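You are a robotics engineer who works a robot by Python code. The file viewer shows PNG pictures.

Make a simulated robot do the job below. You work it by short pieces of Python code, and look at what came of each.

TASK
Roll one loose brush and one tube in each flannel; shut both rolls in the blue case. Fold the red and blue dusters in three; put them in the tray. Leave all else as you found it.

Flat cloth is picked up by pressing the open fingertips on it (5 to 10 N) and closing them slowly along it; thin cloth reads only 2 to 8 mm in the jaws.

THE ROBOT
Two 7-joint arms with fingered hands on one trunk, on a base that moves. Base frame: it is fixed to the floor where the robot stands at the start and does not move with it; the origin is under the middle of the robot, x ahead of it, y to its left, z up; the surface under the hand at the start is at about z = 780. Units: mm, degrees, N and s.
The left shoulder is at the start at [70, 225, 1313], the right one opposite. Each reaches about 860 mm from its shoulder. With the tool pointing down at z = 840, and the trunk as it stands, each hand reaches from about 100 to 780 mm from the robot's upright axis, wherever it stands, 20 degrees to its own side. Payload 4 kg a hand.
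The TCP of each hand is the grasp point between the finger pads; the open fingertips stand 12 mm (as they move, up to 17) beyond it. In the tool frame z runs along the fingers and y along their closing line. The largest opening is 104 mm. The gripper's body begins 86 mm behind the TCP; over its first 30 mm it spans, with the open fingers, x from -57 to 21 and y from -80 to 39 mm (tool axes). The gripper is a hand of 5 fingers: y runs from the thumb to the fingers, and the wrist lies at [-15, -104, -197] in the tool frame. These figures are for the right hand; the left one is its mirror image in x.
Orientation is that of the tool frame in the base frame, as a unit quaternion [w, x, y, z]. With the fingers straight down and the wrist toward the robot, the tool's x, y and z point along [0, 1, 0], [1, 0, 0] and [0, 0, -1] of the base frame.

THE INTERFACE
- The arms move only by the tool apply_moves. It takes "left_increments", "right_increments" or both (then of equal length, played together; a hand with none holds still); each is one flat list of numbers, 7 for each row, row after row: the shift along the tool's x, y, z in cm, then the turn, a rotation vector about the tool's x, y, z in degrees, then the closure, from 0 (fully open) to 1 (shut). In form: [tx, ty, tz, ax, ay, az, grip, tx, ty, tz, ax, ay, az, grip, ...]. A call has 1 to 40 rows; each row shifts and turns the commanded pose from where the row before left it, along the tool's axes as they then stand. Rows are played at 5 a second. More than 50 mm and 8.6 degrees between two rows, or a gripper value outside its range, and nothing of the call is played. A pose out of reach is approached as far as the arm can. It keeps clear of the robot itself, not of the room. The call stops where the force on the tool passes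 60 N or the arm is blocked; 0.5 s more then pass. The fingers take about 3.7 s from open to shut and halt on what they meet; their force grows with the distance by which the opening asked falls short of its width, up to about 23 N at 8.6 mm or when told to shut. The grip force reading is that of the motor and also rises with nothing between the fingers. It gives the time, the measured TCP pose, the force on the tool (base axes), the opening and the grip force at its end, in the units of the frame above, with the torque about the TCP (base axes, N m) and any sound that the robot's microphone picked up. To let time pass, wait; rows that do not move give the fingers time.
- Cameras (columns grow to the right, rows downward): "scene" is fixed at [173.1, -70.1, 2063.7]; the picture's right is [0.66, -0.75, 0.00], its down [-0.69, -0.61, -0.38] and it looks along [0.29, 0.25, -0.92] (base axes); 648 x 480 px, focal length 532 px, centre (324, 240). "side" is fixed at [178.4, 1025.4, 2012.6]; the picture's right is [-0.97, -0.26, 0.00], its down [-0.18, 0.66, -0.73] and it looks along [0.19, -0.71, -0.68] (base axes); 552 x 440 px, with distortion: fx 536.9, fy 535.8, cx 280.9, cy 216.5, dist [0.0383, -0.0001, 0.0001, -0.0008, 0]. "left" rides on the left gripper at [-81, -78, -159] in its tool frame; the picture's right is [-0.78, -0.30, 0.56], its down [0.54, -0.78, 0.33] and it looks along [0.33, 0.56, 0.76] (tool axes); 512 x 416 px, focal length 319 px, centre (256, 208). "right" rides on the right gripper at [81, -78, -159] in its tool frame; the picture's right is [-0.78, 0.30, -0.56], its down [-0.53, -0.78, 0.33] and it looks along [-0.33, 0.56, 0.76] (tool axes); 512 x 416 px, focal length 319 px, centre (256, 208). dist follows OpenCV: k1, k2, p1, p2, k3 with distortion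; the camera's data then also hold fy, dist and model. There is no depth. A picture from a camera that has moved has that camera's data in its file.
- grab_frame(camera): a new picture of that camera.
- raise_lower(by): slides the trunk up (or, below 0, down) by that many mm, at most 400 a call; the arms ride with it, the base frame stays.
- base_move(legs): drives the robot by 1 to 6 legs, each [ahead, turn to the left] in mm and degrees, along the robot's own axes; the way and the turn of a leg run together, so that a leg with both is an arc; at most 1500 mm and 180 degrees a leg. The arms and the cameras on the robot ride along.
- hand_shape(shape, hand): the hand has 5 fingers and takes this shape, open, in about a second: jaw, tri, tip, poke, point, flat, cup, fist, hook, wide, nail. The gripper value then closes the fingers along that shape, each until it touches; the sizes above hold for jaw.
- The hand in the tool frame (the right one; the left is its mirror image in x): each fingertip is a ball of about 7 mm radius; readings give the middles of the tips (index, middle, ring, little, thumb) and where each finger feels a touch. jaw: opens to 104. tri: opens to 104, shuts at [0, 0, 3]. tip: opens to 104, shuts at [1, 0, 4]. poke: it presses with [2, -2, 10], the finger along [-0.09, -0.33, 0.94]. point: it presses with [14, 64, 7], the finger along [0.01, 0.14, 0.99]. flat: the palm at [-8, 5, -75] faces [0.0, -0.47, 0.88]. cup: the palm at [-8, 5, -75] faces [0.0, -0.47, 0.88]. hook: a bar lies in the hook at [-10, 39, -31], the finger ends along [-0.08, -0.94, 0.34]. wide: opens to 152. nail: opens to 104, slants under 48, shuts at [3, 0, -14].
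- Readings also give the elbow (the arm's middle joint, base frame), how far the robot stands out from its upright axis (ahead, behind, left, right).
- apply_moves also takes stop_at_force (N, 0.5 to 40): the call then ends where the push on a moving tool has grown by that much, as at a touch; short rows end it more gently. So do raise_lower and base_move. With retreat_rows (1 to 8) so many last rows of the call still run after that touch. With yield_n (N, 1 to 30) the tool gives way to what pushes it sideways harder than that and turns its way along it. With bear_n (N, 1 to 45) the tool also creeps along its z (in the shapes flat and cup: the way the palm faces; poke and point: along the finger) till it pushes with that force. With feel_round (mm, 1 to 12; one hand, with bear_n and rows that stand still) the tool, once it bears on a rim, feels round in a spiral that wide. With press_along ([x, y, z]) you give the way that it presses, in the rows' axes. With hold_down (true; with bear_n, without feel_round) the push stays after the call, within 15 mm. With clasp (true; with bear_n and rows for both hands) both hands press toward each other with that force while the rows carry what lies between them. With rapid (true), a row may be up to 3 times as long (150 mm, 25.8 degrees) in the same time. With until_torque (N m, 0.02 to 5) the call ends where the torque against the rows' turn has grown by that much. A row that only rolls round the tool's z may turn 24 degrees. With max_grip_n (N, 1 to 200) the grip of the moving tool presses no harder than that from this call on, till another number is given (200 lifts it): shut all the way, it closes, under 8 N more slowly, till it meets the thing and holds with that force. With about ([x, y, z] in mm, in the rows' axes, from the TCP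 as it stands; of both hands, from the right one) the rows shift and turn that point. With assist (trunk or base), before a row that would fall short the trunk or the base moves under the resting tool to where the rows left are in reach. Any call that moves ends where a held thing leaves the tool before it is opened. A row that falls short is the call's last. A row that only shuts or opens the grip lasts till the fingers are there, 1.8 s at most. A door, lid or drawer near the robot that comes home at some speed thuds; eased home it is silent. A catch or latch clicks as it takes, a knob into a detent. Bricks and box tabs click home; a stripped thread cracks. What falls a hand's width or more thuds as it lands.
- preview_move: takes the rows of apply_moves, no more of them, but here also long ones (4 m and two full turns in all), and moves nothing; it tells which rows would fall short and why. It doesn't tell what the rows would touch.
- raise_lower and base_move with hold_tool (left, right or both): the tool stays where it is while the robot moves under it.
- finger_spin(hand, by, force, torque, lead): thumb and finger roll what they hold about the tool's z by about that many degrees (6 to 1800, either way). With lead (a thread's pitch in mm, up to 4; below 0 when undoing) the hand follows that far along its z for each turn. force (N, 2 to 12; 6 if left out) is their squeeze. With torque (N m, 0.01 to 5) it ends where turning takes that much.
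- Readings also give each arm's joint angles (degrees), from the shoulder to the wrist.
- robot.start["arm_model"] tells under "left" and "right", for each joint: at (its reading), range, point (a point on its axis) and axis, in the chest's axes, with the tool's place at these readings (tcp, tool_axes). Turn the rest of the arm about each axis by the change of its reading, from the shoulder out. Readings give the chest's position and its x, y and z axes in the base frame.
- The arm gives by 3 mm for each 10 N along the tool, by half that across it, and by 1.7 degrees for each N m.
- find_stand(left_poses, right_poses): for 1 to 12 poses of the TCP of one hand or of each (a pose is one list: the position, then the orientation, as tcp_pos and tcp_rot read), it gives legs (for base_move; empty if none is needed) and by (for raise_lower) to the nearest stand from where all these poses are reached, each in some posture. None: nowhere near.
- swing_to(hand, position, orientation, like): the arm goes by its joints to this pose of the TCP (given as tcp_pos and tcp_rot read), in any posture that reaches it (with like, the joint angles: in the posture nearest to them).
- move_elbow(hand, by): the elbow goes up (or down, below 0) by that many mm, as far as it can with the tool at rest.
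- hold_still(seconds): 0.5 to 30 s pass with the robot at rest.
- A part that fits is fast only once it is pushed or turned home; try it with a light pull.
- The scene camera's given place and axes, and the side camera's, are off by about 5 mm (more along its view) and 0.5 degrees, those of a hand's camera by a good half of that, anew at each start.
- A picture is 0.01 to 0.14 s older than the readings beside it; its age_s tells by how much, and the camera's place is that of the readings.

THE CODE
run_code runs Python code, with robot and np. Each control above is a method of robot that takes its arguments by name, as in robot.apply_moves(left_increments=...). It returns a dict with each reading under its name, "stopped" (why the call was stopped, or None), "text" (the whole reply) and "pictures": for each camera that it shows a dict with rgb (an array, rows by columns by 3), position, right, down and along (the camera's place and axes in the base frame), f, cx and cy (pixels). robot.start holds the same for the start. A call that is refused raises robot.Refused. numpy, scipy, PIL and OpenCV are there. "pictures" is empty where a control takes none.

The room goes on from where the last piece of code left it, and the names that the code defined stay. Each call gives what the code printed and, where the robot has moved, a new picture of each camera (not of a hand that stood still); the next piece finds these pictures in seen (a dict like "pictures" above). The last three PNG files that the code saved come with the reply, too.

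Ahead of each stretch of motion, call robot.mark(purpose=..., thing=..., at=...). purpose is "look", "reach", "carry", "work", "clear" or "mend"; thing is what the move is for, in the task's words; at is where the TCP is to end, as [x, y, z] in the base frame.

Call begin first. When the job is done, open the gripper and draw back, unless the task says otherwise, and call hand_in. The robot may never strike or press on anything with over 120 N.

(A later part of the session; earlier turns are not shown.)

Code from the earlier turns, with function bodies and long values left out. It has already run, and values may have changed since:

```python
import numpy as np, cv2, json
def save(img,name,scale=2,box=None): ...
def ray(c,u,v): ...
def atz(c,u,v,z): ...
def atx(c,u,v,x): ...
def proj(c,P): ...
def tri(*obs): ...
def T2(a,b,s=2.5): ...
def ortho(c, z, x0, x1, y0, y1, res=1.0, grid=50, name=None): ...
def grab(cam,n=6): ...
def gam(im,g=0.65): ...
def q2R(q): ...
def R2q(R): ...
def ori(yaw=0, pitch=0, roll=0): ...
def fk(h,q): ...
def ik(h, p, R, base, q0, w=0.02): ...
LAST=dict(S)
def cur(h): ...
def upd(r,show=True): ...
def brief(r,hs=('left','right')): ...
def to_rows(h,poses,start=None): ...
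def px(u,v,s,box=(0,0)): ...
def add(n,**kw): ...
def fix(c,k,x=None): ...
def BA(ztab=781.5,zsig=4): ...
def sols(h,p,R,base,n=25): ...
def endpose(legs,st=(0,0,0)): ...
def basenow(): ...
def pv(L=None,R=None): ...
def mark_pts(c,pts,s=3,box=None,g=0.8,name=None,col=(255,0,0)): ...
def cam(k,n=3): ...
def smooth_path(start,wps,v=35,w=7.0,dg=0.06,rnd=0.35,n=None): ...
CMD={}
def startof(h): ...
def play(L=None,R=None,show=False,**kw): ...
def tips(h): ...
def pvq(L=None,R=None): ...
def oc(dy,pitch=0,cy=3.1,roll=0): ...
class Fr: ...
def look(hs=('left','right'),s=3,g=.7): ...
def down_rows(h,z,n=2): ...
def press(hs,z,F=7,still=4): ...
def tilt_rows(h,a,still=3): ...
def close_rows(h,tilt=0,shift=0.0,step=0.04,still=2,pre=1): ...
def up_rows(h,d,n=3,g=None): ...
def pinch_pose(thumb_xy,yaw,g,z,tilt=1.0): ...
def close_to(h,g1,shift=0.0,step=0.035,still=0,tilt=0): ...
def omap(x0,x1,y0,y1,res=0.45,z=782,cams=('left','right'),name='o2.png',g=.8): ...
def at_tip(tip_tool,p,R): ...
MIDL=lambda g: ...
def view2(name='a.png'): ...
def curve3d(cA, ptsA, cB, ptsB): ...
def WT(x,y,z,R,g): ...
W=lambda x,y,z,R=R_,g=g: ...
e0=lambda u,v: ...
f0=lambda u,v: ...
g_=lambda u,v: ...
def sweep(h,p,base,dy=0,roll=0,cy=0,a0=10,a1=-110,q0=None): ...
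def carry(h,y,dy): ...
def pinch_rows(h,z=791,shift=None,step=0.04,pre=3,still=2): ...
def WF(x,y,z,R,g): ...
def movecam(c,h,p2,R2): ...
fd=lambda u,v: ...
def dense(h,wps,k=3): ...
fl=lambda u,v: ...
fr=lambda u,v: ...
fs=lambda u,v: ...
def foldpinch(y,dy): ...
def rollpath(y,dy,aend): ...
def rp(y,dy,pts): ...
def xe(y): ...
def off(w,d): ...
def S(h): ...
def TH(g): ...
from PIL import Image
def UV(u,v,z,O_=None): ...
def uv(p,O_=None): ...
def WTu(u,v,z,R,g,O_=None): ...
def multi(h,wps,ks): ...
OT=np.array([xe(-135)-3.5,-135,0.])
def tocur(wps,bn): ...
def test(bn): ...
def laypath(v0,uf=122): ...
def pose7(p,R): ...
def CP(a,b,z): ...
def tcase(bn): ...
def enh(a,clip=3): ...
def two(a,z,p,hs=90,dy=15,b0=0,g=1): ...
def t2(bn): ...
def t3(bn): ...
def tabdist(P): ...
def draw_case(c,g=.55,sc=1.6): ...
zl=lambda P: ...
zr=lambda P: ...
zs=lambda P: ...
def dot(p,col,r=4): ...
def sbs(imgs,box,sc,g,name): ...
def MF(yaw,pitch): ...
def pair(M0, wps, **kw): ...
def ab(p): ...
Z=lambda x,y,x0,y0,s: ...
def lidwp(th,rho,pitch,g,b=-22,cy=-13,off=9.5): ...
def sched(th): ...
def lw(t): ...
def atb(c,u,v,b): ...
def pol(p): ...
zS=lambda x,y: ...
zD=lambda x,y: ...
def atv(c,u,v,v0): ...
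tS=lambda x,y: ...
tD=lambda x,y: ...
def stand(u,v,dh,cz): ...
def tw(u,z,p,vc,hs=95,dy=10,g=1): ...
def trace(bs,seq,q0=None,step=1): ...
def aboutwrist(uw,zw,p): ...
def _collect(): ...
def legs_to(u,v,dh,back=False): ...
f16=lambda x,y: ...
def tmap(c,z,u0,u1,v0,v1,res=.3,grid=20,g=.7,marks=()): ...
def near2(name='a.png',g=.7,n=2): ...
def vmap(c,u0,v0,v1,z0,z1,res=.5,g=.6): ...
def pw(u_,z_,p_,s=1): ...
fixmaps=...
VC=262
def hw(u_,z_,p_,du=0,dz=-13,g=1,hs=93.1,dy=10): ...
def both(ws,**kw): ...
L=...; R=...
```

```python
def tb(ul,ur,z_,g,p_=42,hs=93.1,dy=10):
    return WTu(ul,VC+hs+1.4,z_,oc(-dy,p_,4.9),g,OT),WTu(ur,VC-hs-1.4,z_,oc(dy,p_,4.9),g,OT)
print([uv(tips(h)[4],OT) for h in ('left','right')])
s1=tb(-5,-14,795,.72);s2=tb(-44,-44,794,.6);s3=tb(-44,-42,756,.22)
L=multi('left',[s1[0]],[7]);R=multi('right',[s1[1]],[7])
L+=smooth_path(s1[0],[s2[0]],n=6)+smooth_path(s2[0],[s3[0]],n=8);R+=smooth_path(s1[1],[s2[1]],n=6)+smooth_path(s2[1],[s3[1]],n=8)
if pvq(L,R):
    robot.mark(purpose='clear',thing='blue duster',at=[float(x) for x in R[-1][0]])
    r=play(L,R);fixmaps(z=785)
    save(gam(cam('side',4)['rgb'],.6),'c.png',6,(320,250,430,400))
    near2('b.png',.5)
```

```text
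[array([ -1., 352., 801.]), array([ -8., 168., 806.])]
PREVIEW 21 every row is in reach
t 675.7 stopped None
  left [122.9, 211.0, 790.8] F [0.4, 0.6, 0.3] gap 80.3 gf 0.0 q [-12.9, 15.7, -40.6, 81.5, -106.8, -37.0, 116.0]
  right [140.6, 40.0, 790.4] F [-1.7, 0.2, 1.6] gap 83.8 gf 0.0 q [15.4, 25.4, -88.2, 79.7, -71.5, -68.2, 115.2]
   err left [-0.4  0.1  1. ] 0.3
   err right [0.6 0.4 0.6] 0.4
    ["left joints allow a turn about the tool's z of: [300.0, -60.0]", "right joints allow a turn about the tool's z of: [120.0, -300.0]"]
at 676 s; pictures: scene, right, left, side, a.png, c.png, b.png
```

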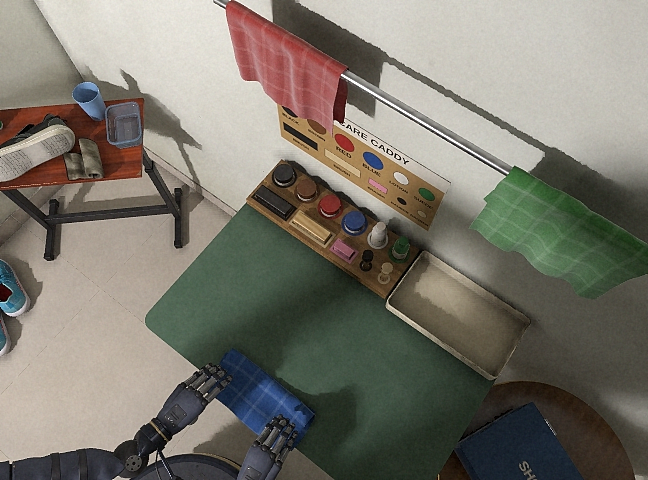

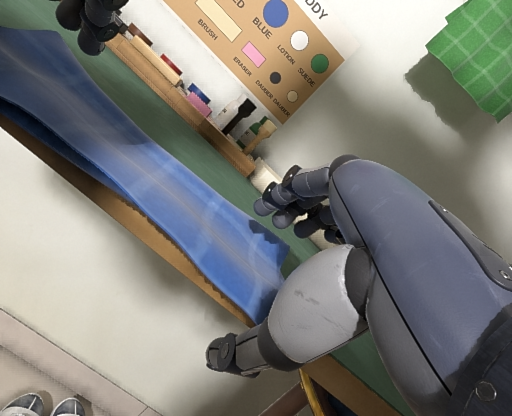

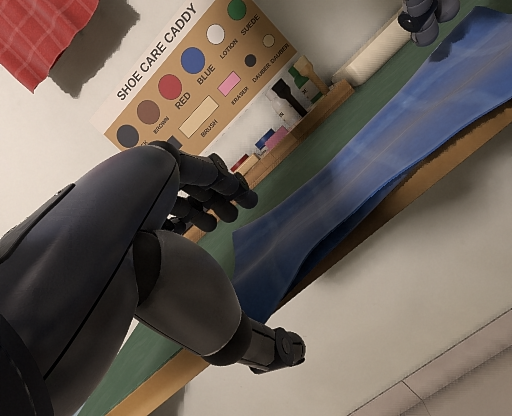

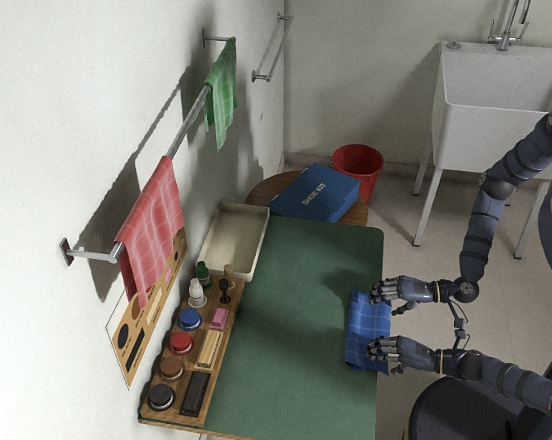

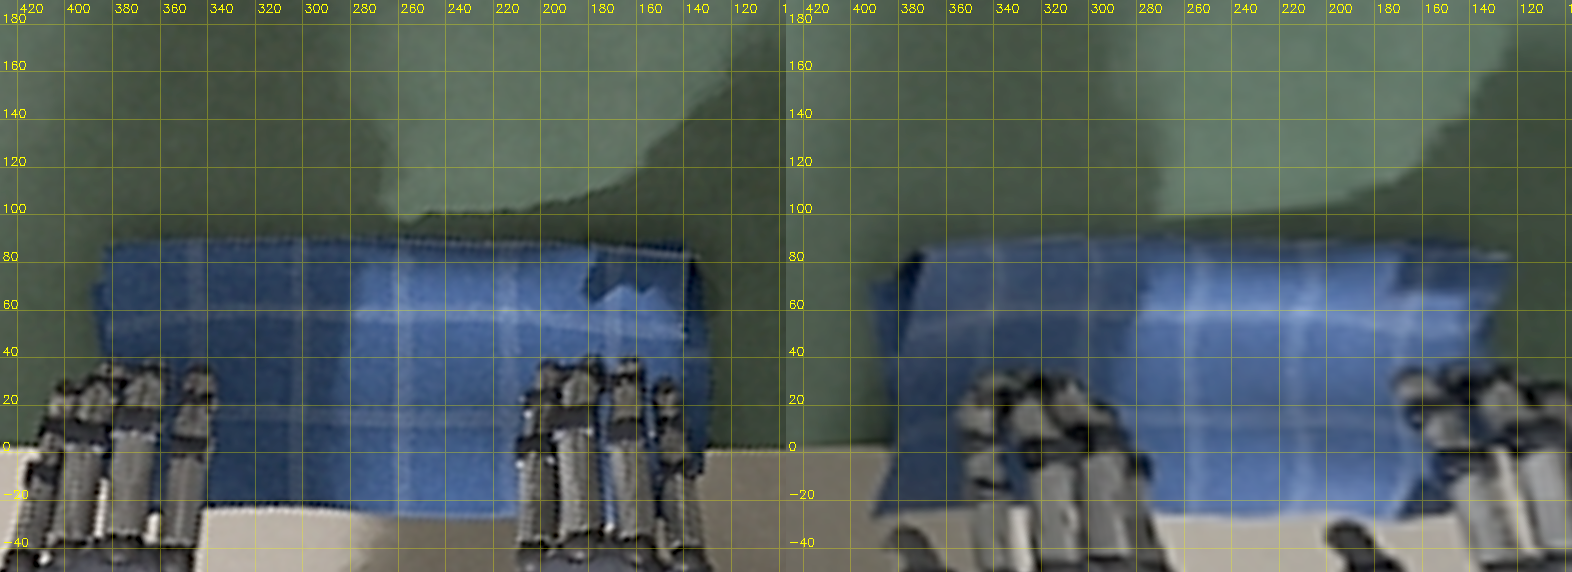

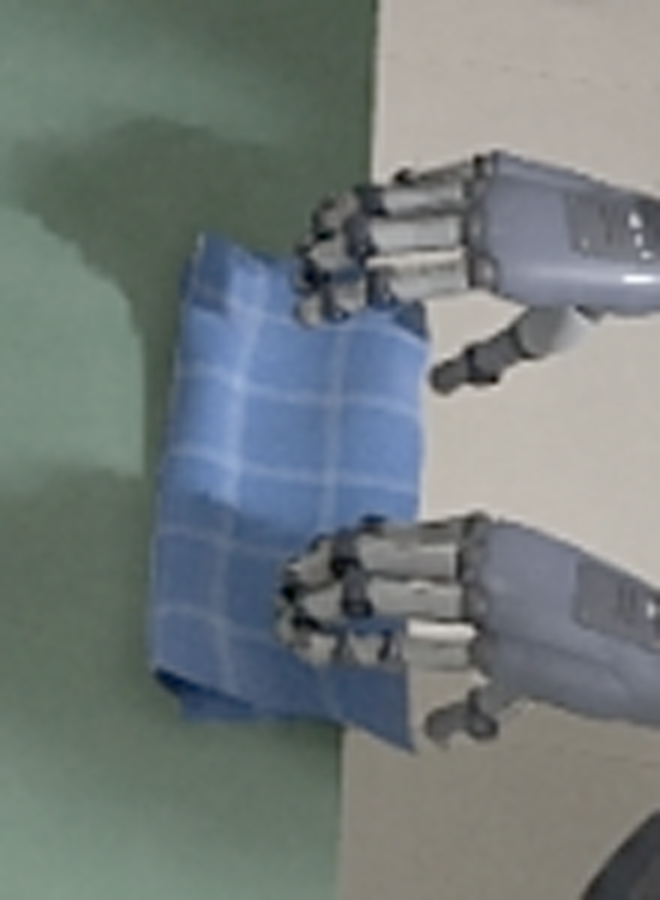

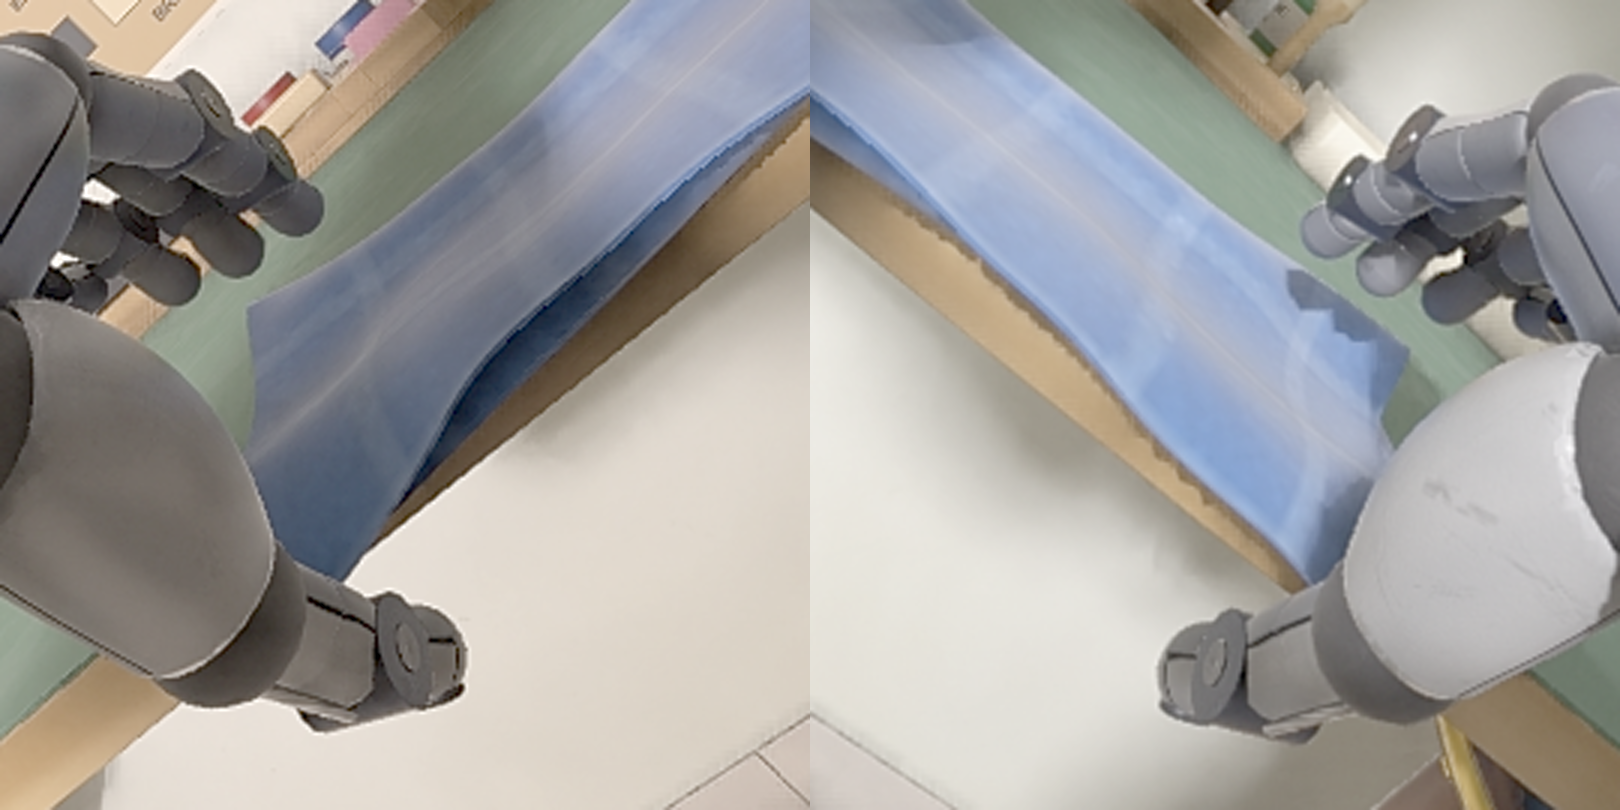

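```python
g1=tb(-30,-30,751,.2);g2=tb(-10,-10,752,.2);g3=tb(-9,-9,778,.42);g4=tb(-5,-5,788,.6);g5=tb(2,2,790,.8);g6=tb(2,2,790,1)
L=multi('left',[x[0] for x in (g1,g2,g3,g4,g5,g6,g6)],[2,3,6,4,4,5,3]);R=multi('right',[x[1] for x in (g1,g2,g3,g4,g5,g6,g6)],[2,3,6,4,4,5,3])
if pvq(L,R):
    robot.mark(purpose='reach',thing='blue duster',at=[float(x) for x in R[-1][0]])
    r=play(L,R);fixmaps(z=785)
    save(gam(cam('side',4)['rgb'],.6),'c.png',6,(320,250,430,400))
    near2('b.png',.5)
```

```text
PREVIEW 27 every row is in reach
t 681.6 stopped None
  left [138.5, 219.1, 798.2] F [0.8, 1.5, 0.8] gap 1.2 gf 21.2 q [-12.2, 15.7, -38.4, 82.5, -105.6, -34.3, 114.5]
  right [155.0, 34.4, 797.7] F [0.1, 1.1, 1.5] gap 0.0 gf 23.3 q [16.9, 26.7, -87.8, 81.0, -70.1, -67.0, 114.7]
   err left [-0.5 -0.2  1.1] 0.2
   err right [0.1 0.6 0.6] 0.4
    ['left_mean force: [0.24, 1.64, 0.86]', 'right_mean force: [0.19, 0.64, 2.82]', "left joints allow a turn about the tool's z of: [300.0, -60.0]", "right joints allow a turn about the tool's z of: [130.0, -120.0]"]
at 684 s; pictures: scene, right, left, side, a.png, c.png, b.png
```

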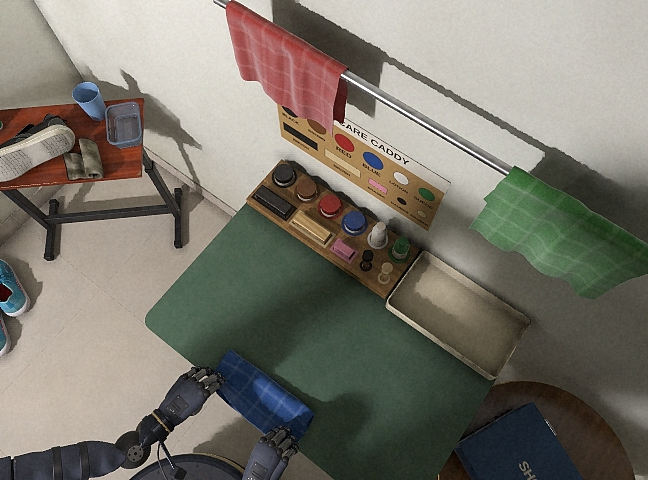

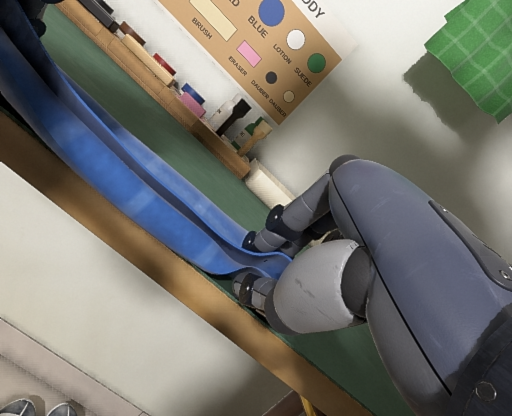

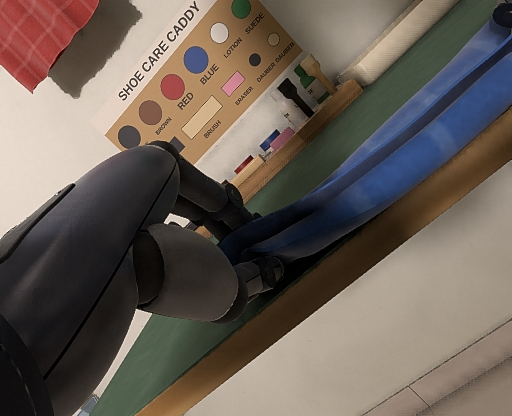

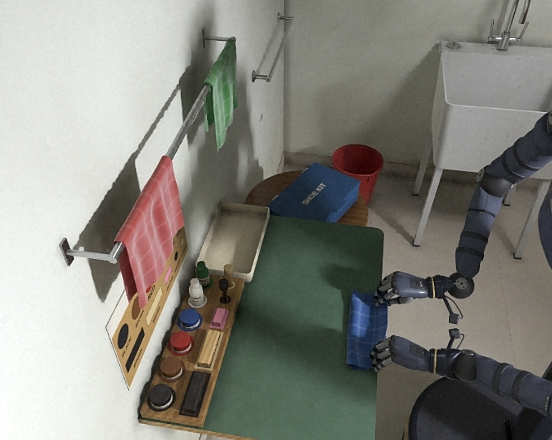

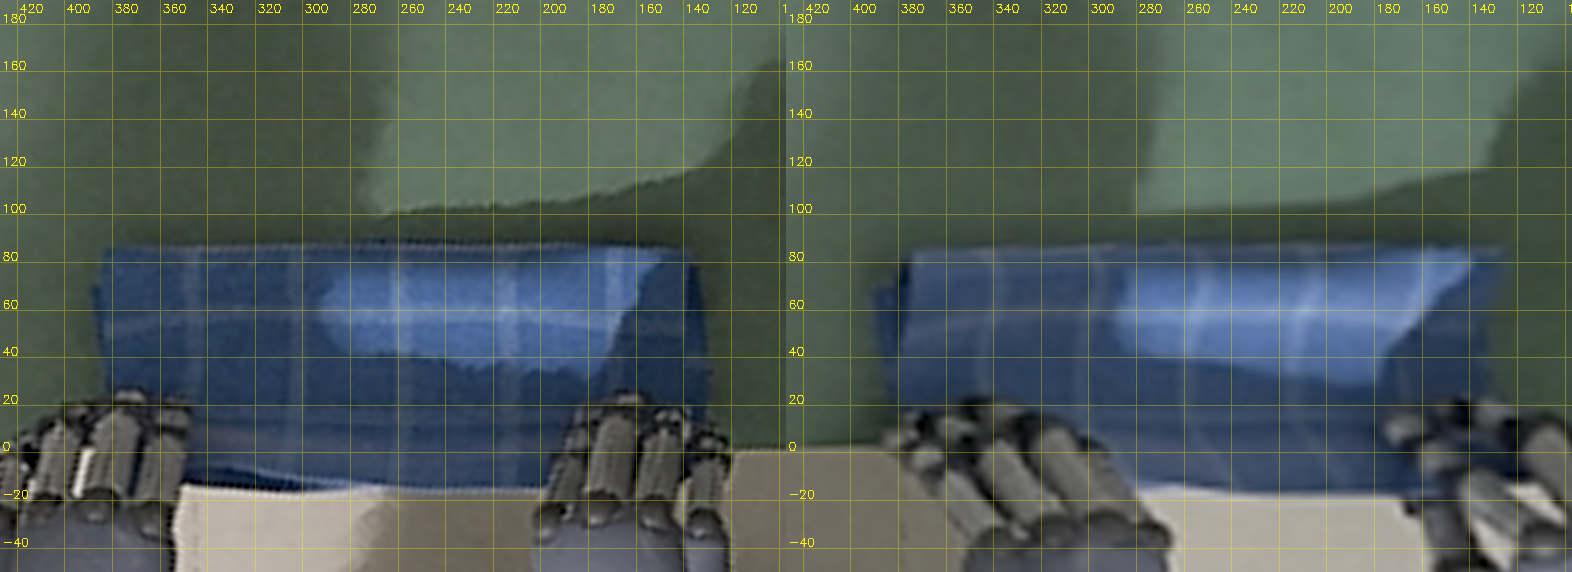

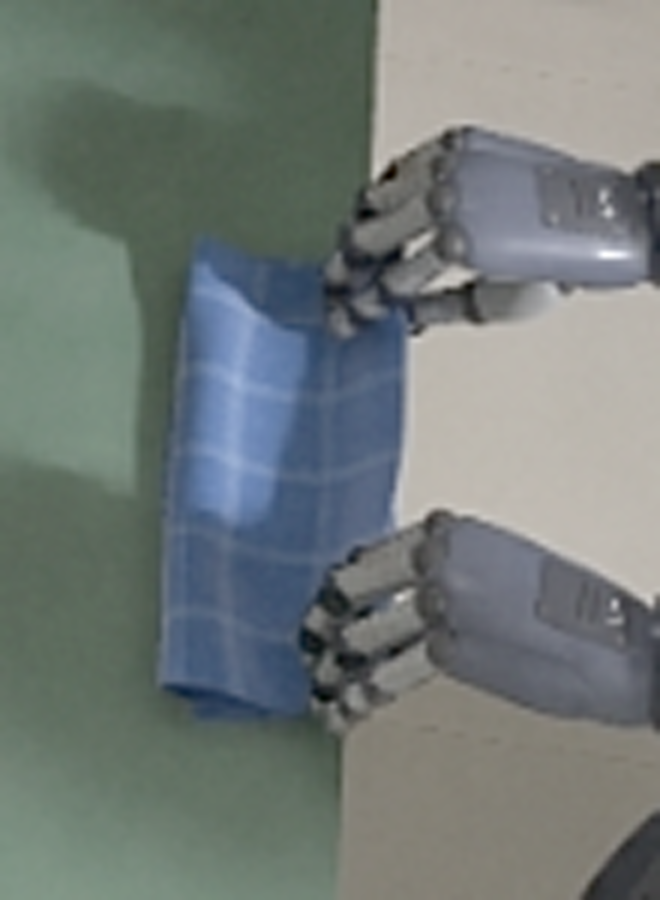

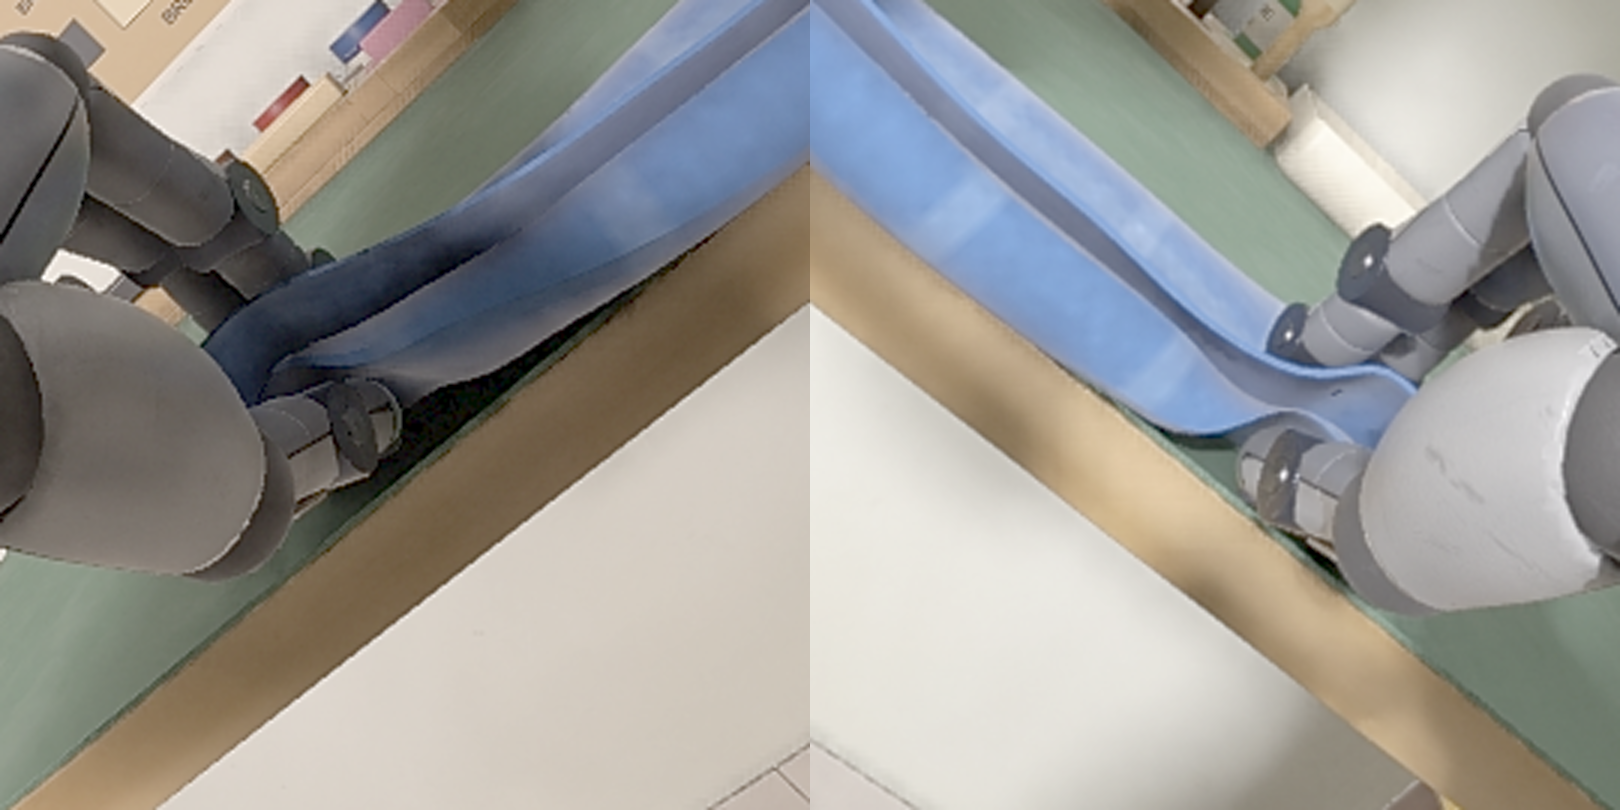

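```python
print(LAST['left_fingertips'],LAST['right_fingertips'])
L,R=pair(MF(4.9,42),[pw(22,835,42)[:2]+(1,)],v=7)
robot.mark(purpose='carry',thing='blue duster',at=[float(x) for x in UV(60,VC-93,930,OT)])
r=play(L,R)
print(LAST['left_fingertips'],LAST['right_fingertips'])
near2('b.png',.5);save(gam(cam('side',4)['rgb'],.6),'c.png',6,(320,250,430,400))
```

```text
[[-6.2, 7.7, 3.5], [11.1, 3.8, 3.5], [28.4, 1.4, 1.3], [41.9, 3.6, -12.1], [-1.1, -7.9, 3.0]] [[5.8, 5.1, 4.9], [-12.8, 4.2, 5.0], [-28.2, -0.1, 0.7], [-42.3, 1.6, -12.5], [0.1, -9.1, 2.7]]
t 685.7 stopped None
  left [154.1, 220.2, 836.3] F [0.0, 0.5, -0.9] gap 0.0 gf 23.1 q [-14.7, 14.0, -32.5, 90.9, -98.4, -27.7, 102.5]
  right [171.1, 35.5, 835.9] F [-1.4, 0.6, -0.5] gap 0.0 gf 10.6 q [18.5, 29.8, -85.5, 89.4, -66.1, -66.1, 108.0]
   err left [-0.6 -0.5  1.3] 0.2
   err right [0.5 0.3 0.9] 0.4
    ["left joints allow a turn about the tool's z of: [130.0, -50.0]", "right joints allow a turn about the tool's z of: [130.0, -120.0]"]
[[-7.4, 9.3, 3.8], [6.8, 2.5, 3.3], [28.0, -0.1, 0.7], [42.3, 1.3, -11.7], [-3.7, -6.3, 1.7]] [[6.9, 4.7, 5.2], [-10.8, 5.4, 5.9], [-28.2, -0.1, 0.7], [-42.3, 1.6, -12.5], [0.1, -9.1, 2.7]]
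at 686 s; pictures: scene, right, left, side, b.png, c.png
```

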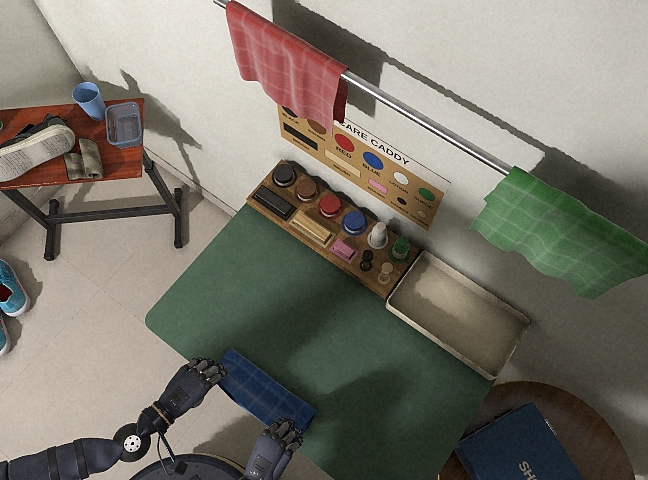

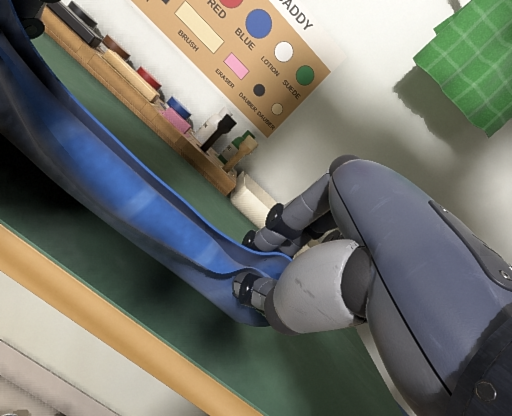

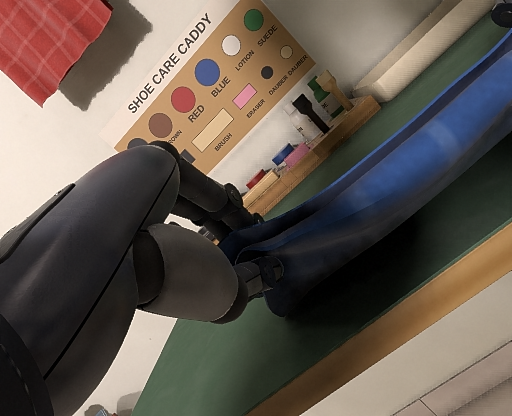

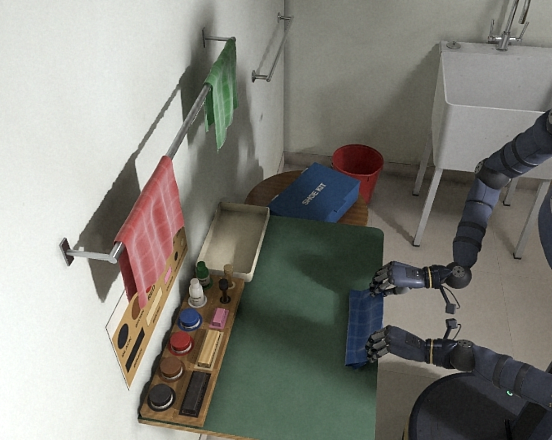

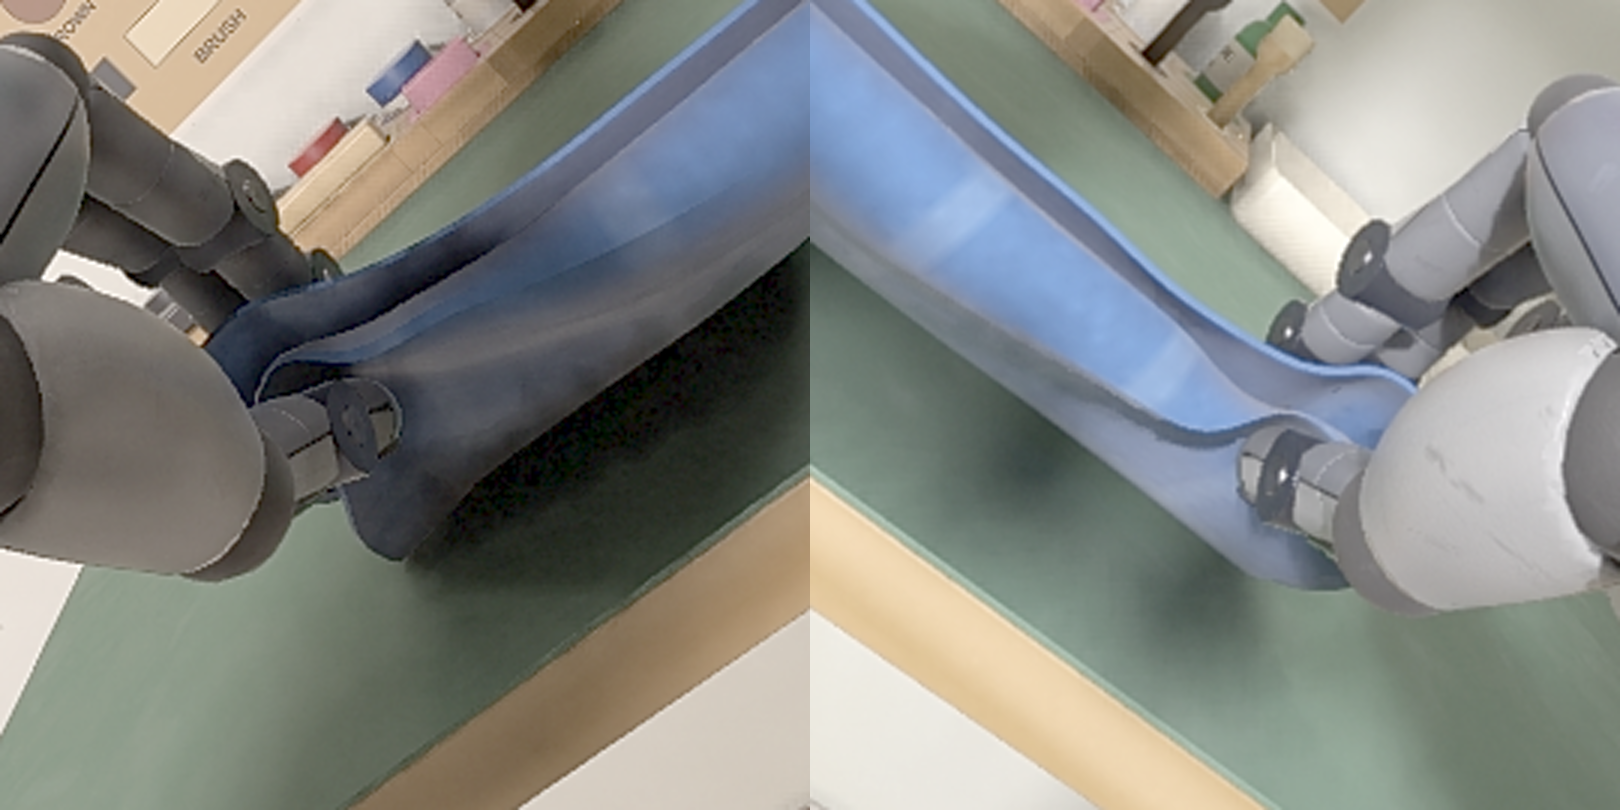

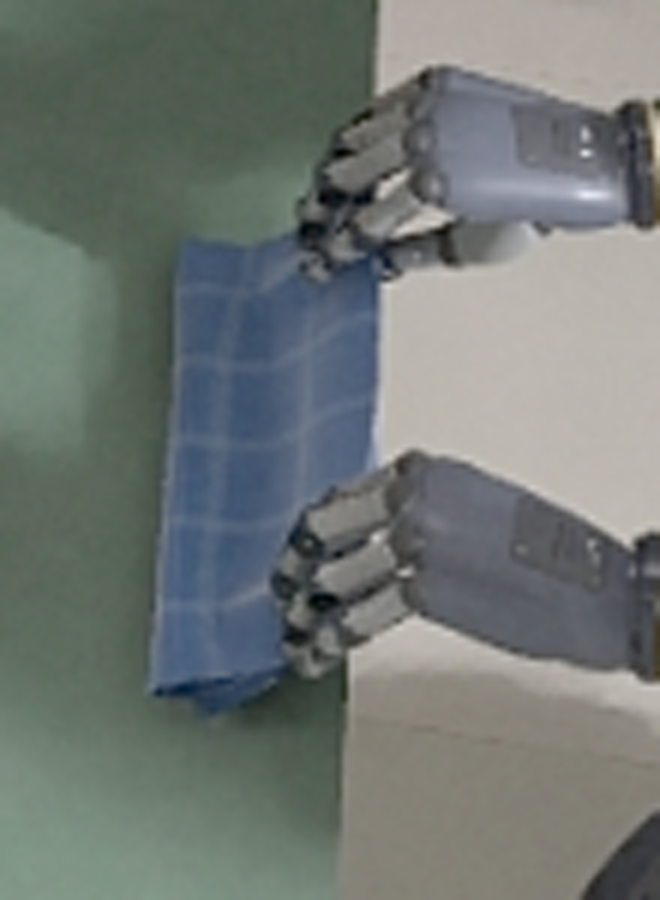

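```python
L,R=pair(MF(4.9,42),[pw(55,885,30),pw(85,935,18)],v=12,w=3)
robot.mark(purpose='carry',thing='blue duster',at=[float(x) for x in UV(440,-93,818,OT)])
r=play(L,R)
print(LAST['left_fingertips'],LAST['right_fingertips'])
near2('b.png',.5);save(gam(cam('side',1)['rgb'],.6),'c.png',6,(300,230,410,380))
```

```text
t 688.5 stopped None
  left [216.2, 225.3, 936.3] F [0.4, 1.6, -0.6] gap 0.0 gf 22.3 q [7.1, 22.0, -37.5, 110.9, -11.6, -57.6, 38.0]
  right [233.2, 41.4, 935.9] F [-0.8, 0.3, -1.2] gap 0.0 gf 10.8 q [35.9, 35.3, -75.6, 109.6, -9.9, -65.8, 73.1]
   err left [-1.3 -0.8  1.3] 0.3
   err right [-0.2  0.9  0.9] 0.2
    ["left joints allow a turn about the tool's z of: [270.0, -50.0]", "right joints allow a turn about the tool's z of: [100.0, -80.0]"]
[[-5.6, 9.0, 3.6], [6.8, 2.5, 3.3], [28.0, -0.1, 0.7], [42.3, 1.3, -11.7], [-3.7, -6.3, 1.7]] [[6.9, 4.7, 5.2], [-10.8, 4.5, 5.2], [-28.2, -0.1, 0.7], [-42.3, 1.6, -12.5], [0.1, -9.1, 2.7]]
at 689 s; pictures: scene, right, left, side, b.png, c.png
```

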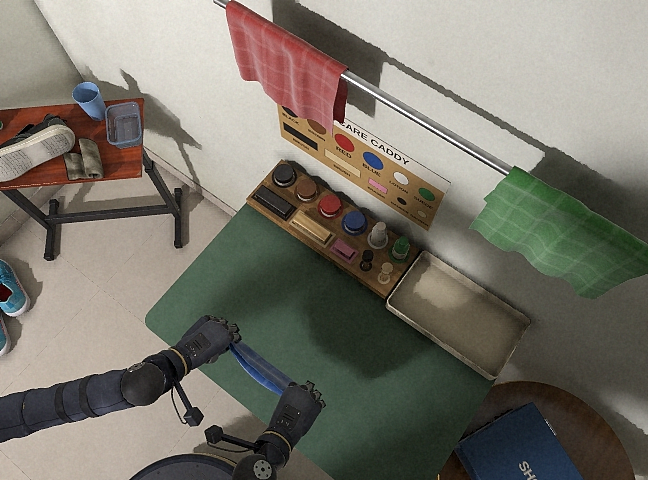

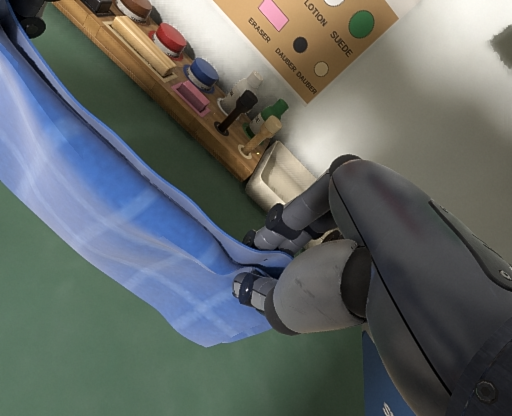

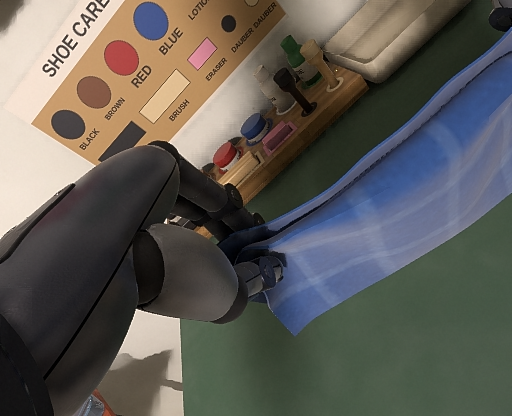

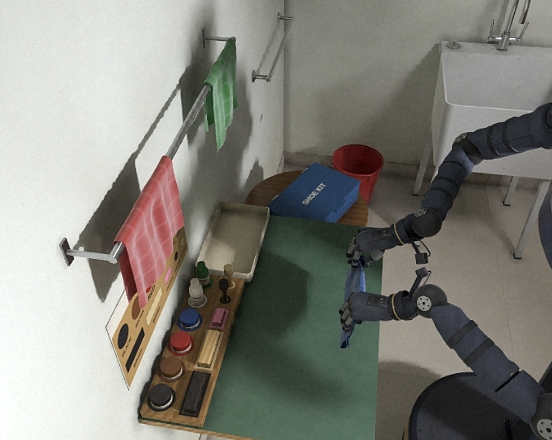

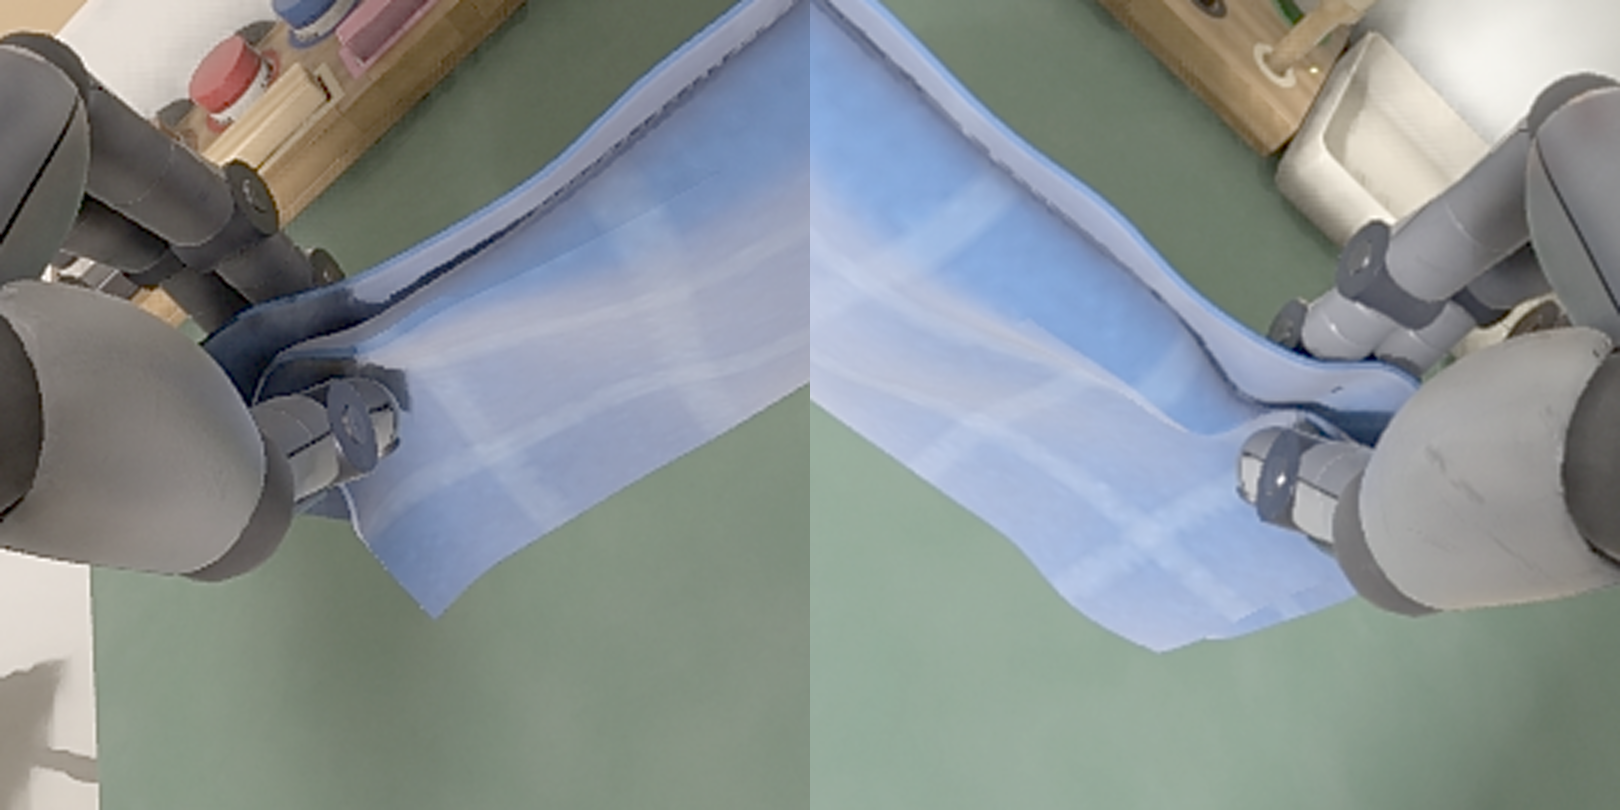

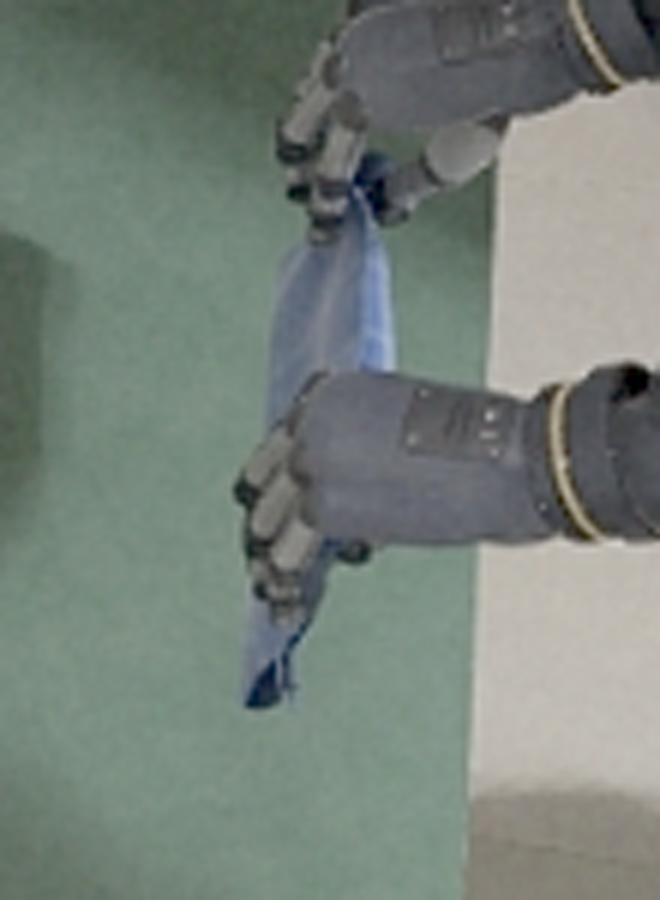

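```python
cs=cam('scene',4);cd=cam('side',4)
print('dauber',uv(tri((cs,*tS(72,195)),(cd,*tD(392,692)))[0],OT),'bottle',uv(tri((cs,*tS(167,30)),(cd,*tD(145,660)))[0],OT))
cl=cam('left',1);cr=cam('right',1)
print('hem B left corner',uv(tri((cl,295,336),(cd,*Z(293,705,300,230,6)))[0],OT),uv(cur('left')[0],OT))
print('loop left',uv(atv(cd,*Z(262,700,300,230,6),380),OT))
print('hem B right corner',[uv(atz(cr,207,347,z),OT) for z in (845,855)],uv(cur('right')[0],OT))
for bs in [stand(-184,183,-15,1351),stand(-184,183,-15,1262)]:
    trace(bs,[tw(u_,z_,p_,0,93,10) for u_,z_,p_ in [(400,965,18),(500,965,15),(500,875,15),(440,818,8)]])
```

```text
dauber [435. 191. 888.] bottle [511. 199. 897.]
hem B left corner [ 80. 383. 868.] [ 84. 354. 936.]
loop left [ 95. 380. 865.]
hem B right corner [array([ 83., 134., 845.]), array([ 76., 138., 855.])] [ 85. 170. 936.]
left 0 [19, 5, -37, 96, -23, -70, 45] 0.0 elbow [  66.  369. 1045.] wrist [ 244.  126. 1122.]
left 1 [33, 4, -33, 75, -13, -61, 40] 0.0 elbow [ 133.  342. 1085.] wrist [ 352.  126. 1130.]
left 2 [32, 2, -34, 60, -20, -47, 49] 0.0 elbow [ 122.  331. 1079.] wrist [ 352.  126. 1040.]
left 3 [26, 1, -35, 61, -18, -49, 49] 0.0 elbow [  93.  336. 1061.] wrist [313. 126. 999.]
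right 0 [56, 38, -81, 90, 18, -35, 54] 0.0 elbow [  -6. -293. 1200.] wrist [ 244. -126. 1122.]
right 1 [66, 22, -87, 59, 43, -26, 35] 0.0 elbow [  74. -228. 1223.] wrist [ 352. -126. 1130.]
right 2 [60, 13, -92, 39, 48, -12, 29] 0.0 elbow [  84. -177. 1188.] wrist [ 352. -126. 1040.]
right 3 [55, 17, -91, 45, 44, -16, 32] 0.0 elbow [  60. -193. 1165.] wrist [ 313. -126.  999.]
left 0 [26, 5, -36, 105, -19, -83, 38] 0.0 elbow [ 97. 355. 972.] wrist [ 244.  126. 1122.]
left 1 [38, 3, -30, 84, -9, -74, 34] 0.0 elbow [ 154.  335. 1013.] wrist [ 352.  126. 1130.]
left 2 [33, 3, -32, 75, -14, -61, 40] 0.0 elbow [132. 340. 995.] wrist [ 352.  126. 1040.]
left 3 [26, 3, -33, 78, -13, -64, 41] 0.0 elbow [ 97. 348. 973.] wrist [313. 126. 999.]
right 0 [60, 41, -74, 99, 30, -45, 45] 0.0 elbow [  -8. -308. 1135.] wrist [ 244. -126. 1122.]
right 1 [68, 26, -75, 70, 46, -40, 27] 0.0 elbow [  67. -248. 1150.] wrist [ 352. -126. 1130.]
right 2 [61, 21, -76, 59, 42, -29, 27] 0.0 elbow [  66. -222. 1112.] wrist [ 352. -126. 1040.]
right 3 [55, 25, -78, 66, 40, -33, 30] 0.0 elbow [  39. -238. 1092.] wrist [ 313. -126.  999.]
at 689 s; pictures: none, as the robot has not moved
```

```python
robot.mark(purpose='carry',thing='blue duster',at=[float(x) for x in UV(456,-93,818,OT)])
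bx,by,bh=LAST['robot x, y, heading']
r=robot.base_move(legs=[[0,(4.9-15)-bh],[255,0]]);upd(r,False);brief(r);CMD.clear()
print(LAST['robot x, y, heading'],uv(np.array(basenow()[:2]+(0,)),OT),uv(cur('left')[0],OT),uv(cur('right')[0],OT))
```

```text
t 691.5 stopped None
  left [487.2, 48.6, 937.0] F [0.8, 1.4, -0.3] gap 0.0 gf 23.3 q [7.1, 22.0, -37.4, 110.9, -11.7, -57.5, 38.0]
  right [456.4, -133.9, 936.9] F [-0.8, 1.1, -0.3] gap 0.0 gf 10.1 q [35.8, 35.3, -75.5, 109.5, -10.0, -65.8, 73.1]
[-35.5, 33.6, -10.0] [-184.  186.    0.] [339. 155. 937.] [292. -24. 937.]
at 692 s; pictures: scene, right, left, side
```

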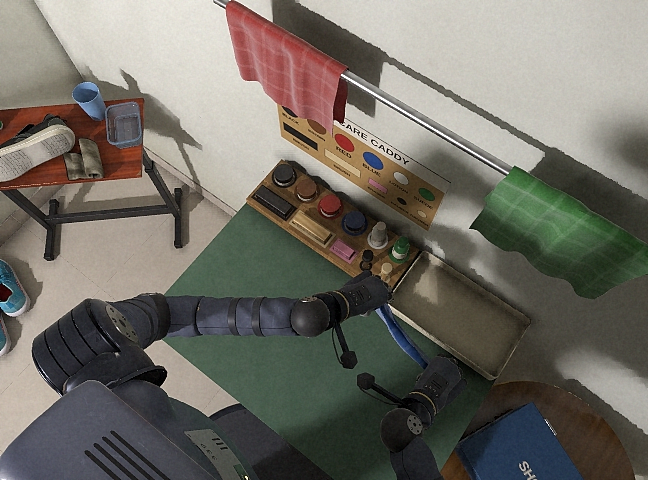

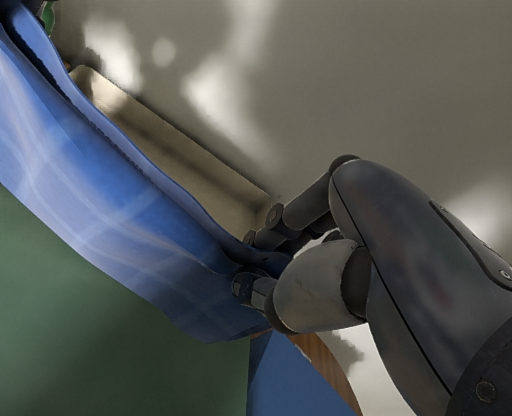

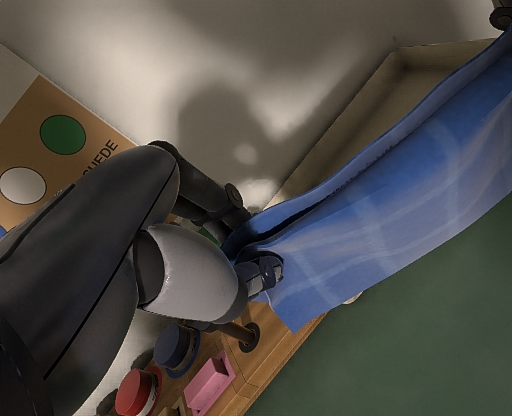

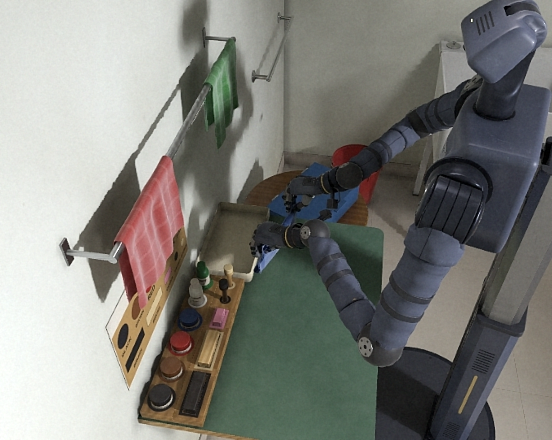

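```python
VC=2
L,R=pair(MF(-10.0,18),[pw(400,960,17),pw(526,972,14)],v=18,w=3,rnd=.6)
print(len(L),uv(L[-1][0],OT),uv(R[-1][0],OT))
if pvq(L,R):
    robot.mark(purpose='carry',thing='blue duster',at=[float(x) for x in UV(456,-91,818,OT)])
    r=play(L,R)
    r=robot.raise_lower(by=-88);upd(r,False);brief(r);CMD.clear();print(basenow(),uv(cur('left')[0],OT),uv(cur('right')[0],OT))
    def traymaps(name='a.png',z=785,cams=('scene','side'),n=4,g=.7):
        Image.fromarray(np.hstack([tmap(cam(k,n),z,350,590,-170,175,.44,g=g) for k in cams])).save(name)
    traymaps(n=1);traymaps('b.png',cams=('left','right'),n=1)
```

```text
15 [525.  95. 972.] [527. -91. 972.]
PREVIEW 15 every row is in reach
t 696.1 stopped None
  left [679.3, 3.5, 971.5] F [-1.7, 1.4, -0.8] gap 0.0 gf 15.1 q [40.7, 6.6, -40.0, 68.4, -6.6, -60.1, 45.5]
  right [696.5, -180.2, 970.7] F [-5.2, -1.3, -0.8] gap 0.0 gf 23.4 q [68.2, 17.3, -89.0, 49.5, 53.9, -23.5, 25.8]
   err left [ 0.9 -0.6 -0.6] 0.2
   err right [ 0.9  0.  -1.2] 0.2
    ['left_touch: [-, [13.7, 40.0, -27.8], -, -, -]', 'right_touch: [-, [-13.0, 40.0, -27.9], -, -, -]', "left joints allow a turn about the tool's z of: [100.0, -70.0]", "right joints allow a turn about the tool's z of: [80.0, 0.0]"]
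t 697.8 stopped None
  left [679.5, 3.5, 884.1] F [-0.7, 0.7, -0.8] gap 0.0 gf 15.1 q [41.1, 7.1, -41.0, 68.5, -6.0, -60.3, 46.2]
  right [697.3, -180.8, 883.7] F [-4.3, 0.1, 2.1] gap 0.0 gf 22.9 q [69.1, 17.4, -90.9, 49.7, 54.2, -22.8, 27.4]
(-34.4, 33.4, -10.0, 1264.1) [526.  94. 884.] [528. -91. 884.]
at 698 s; pictures: scene, right, left, side, a.png, b.png
```

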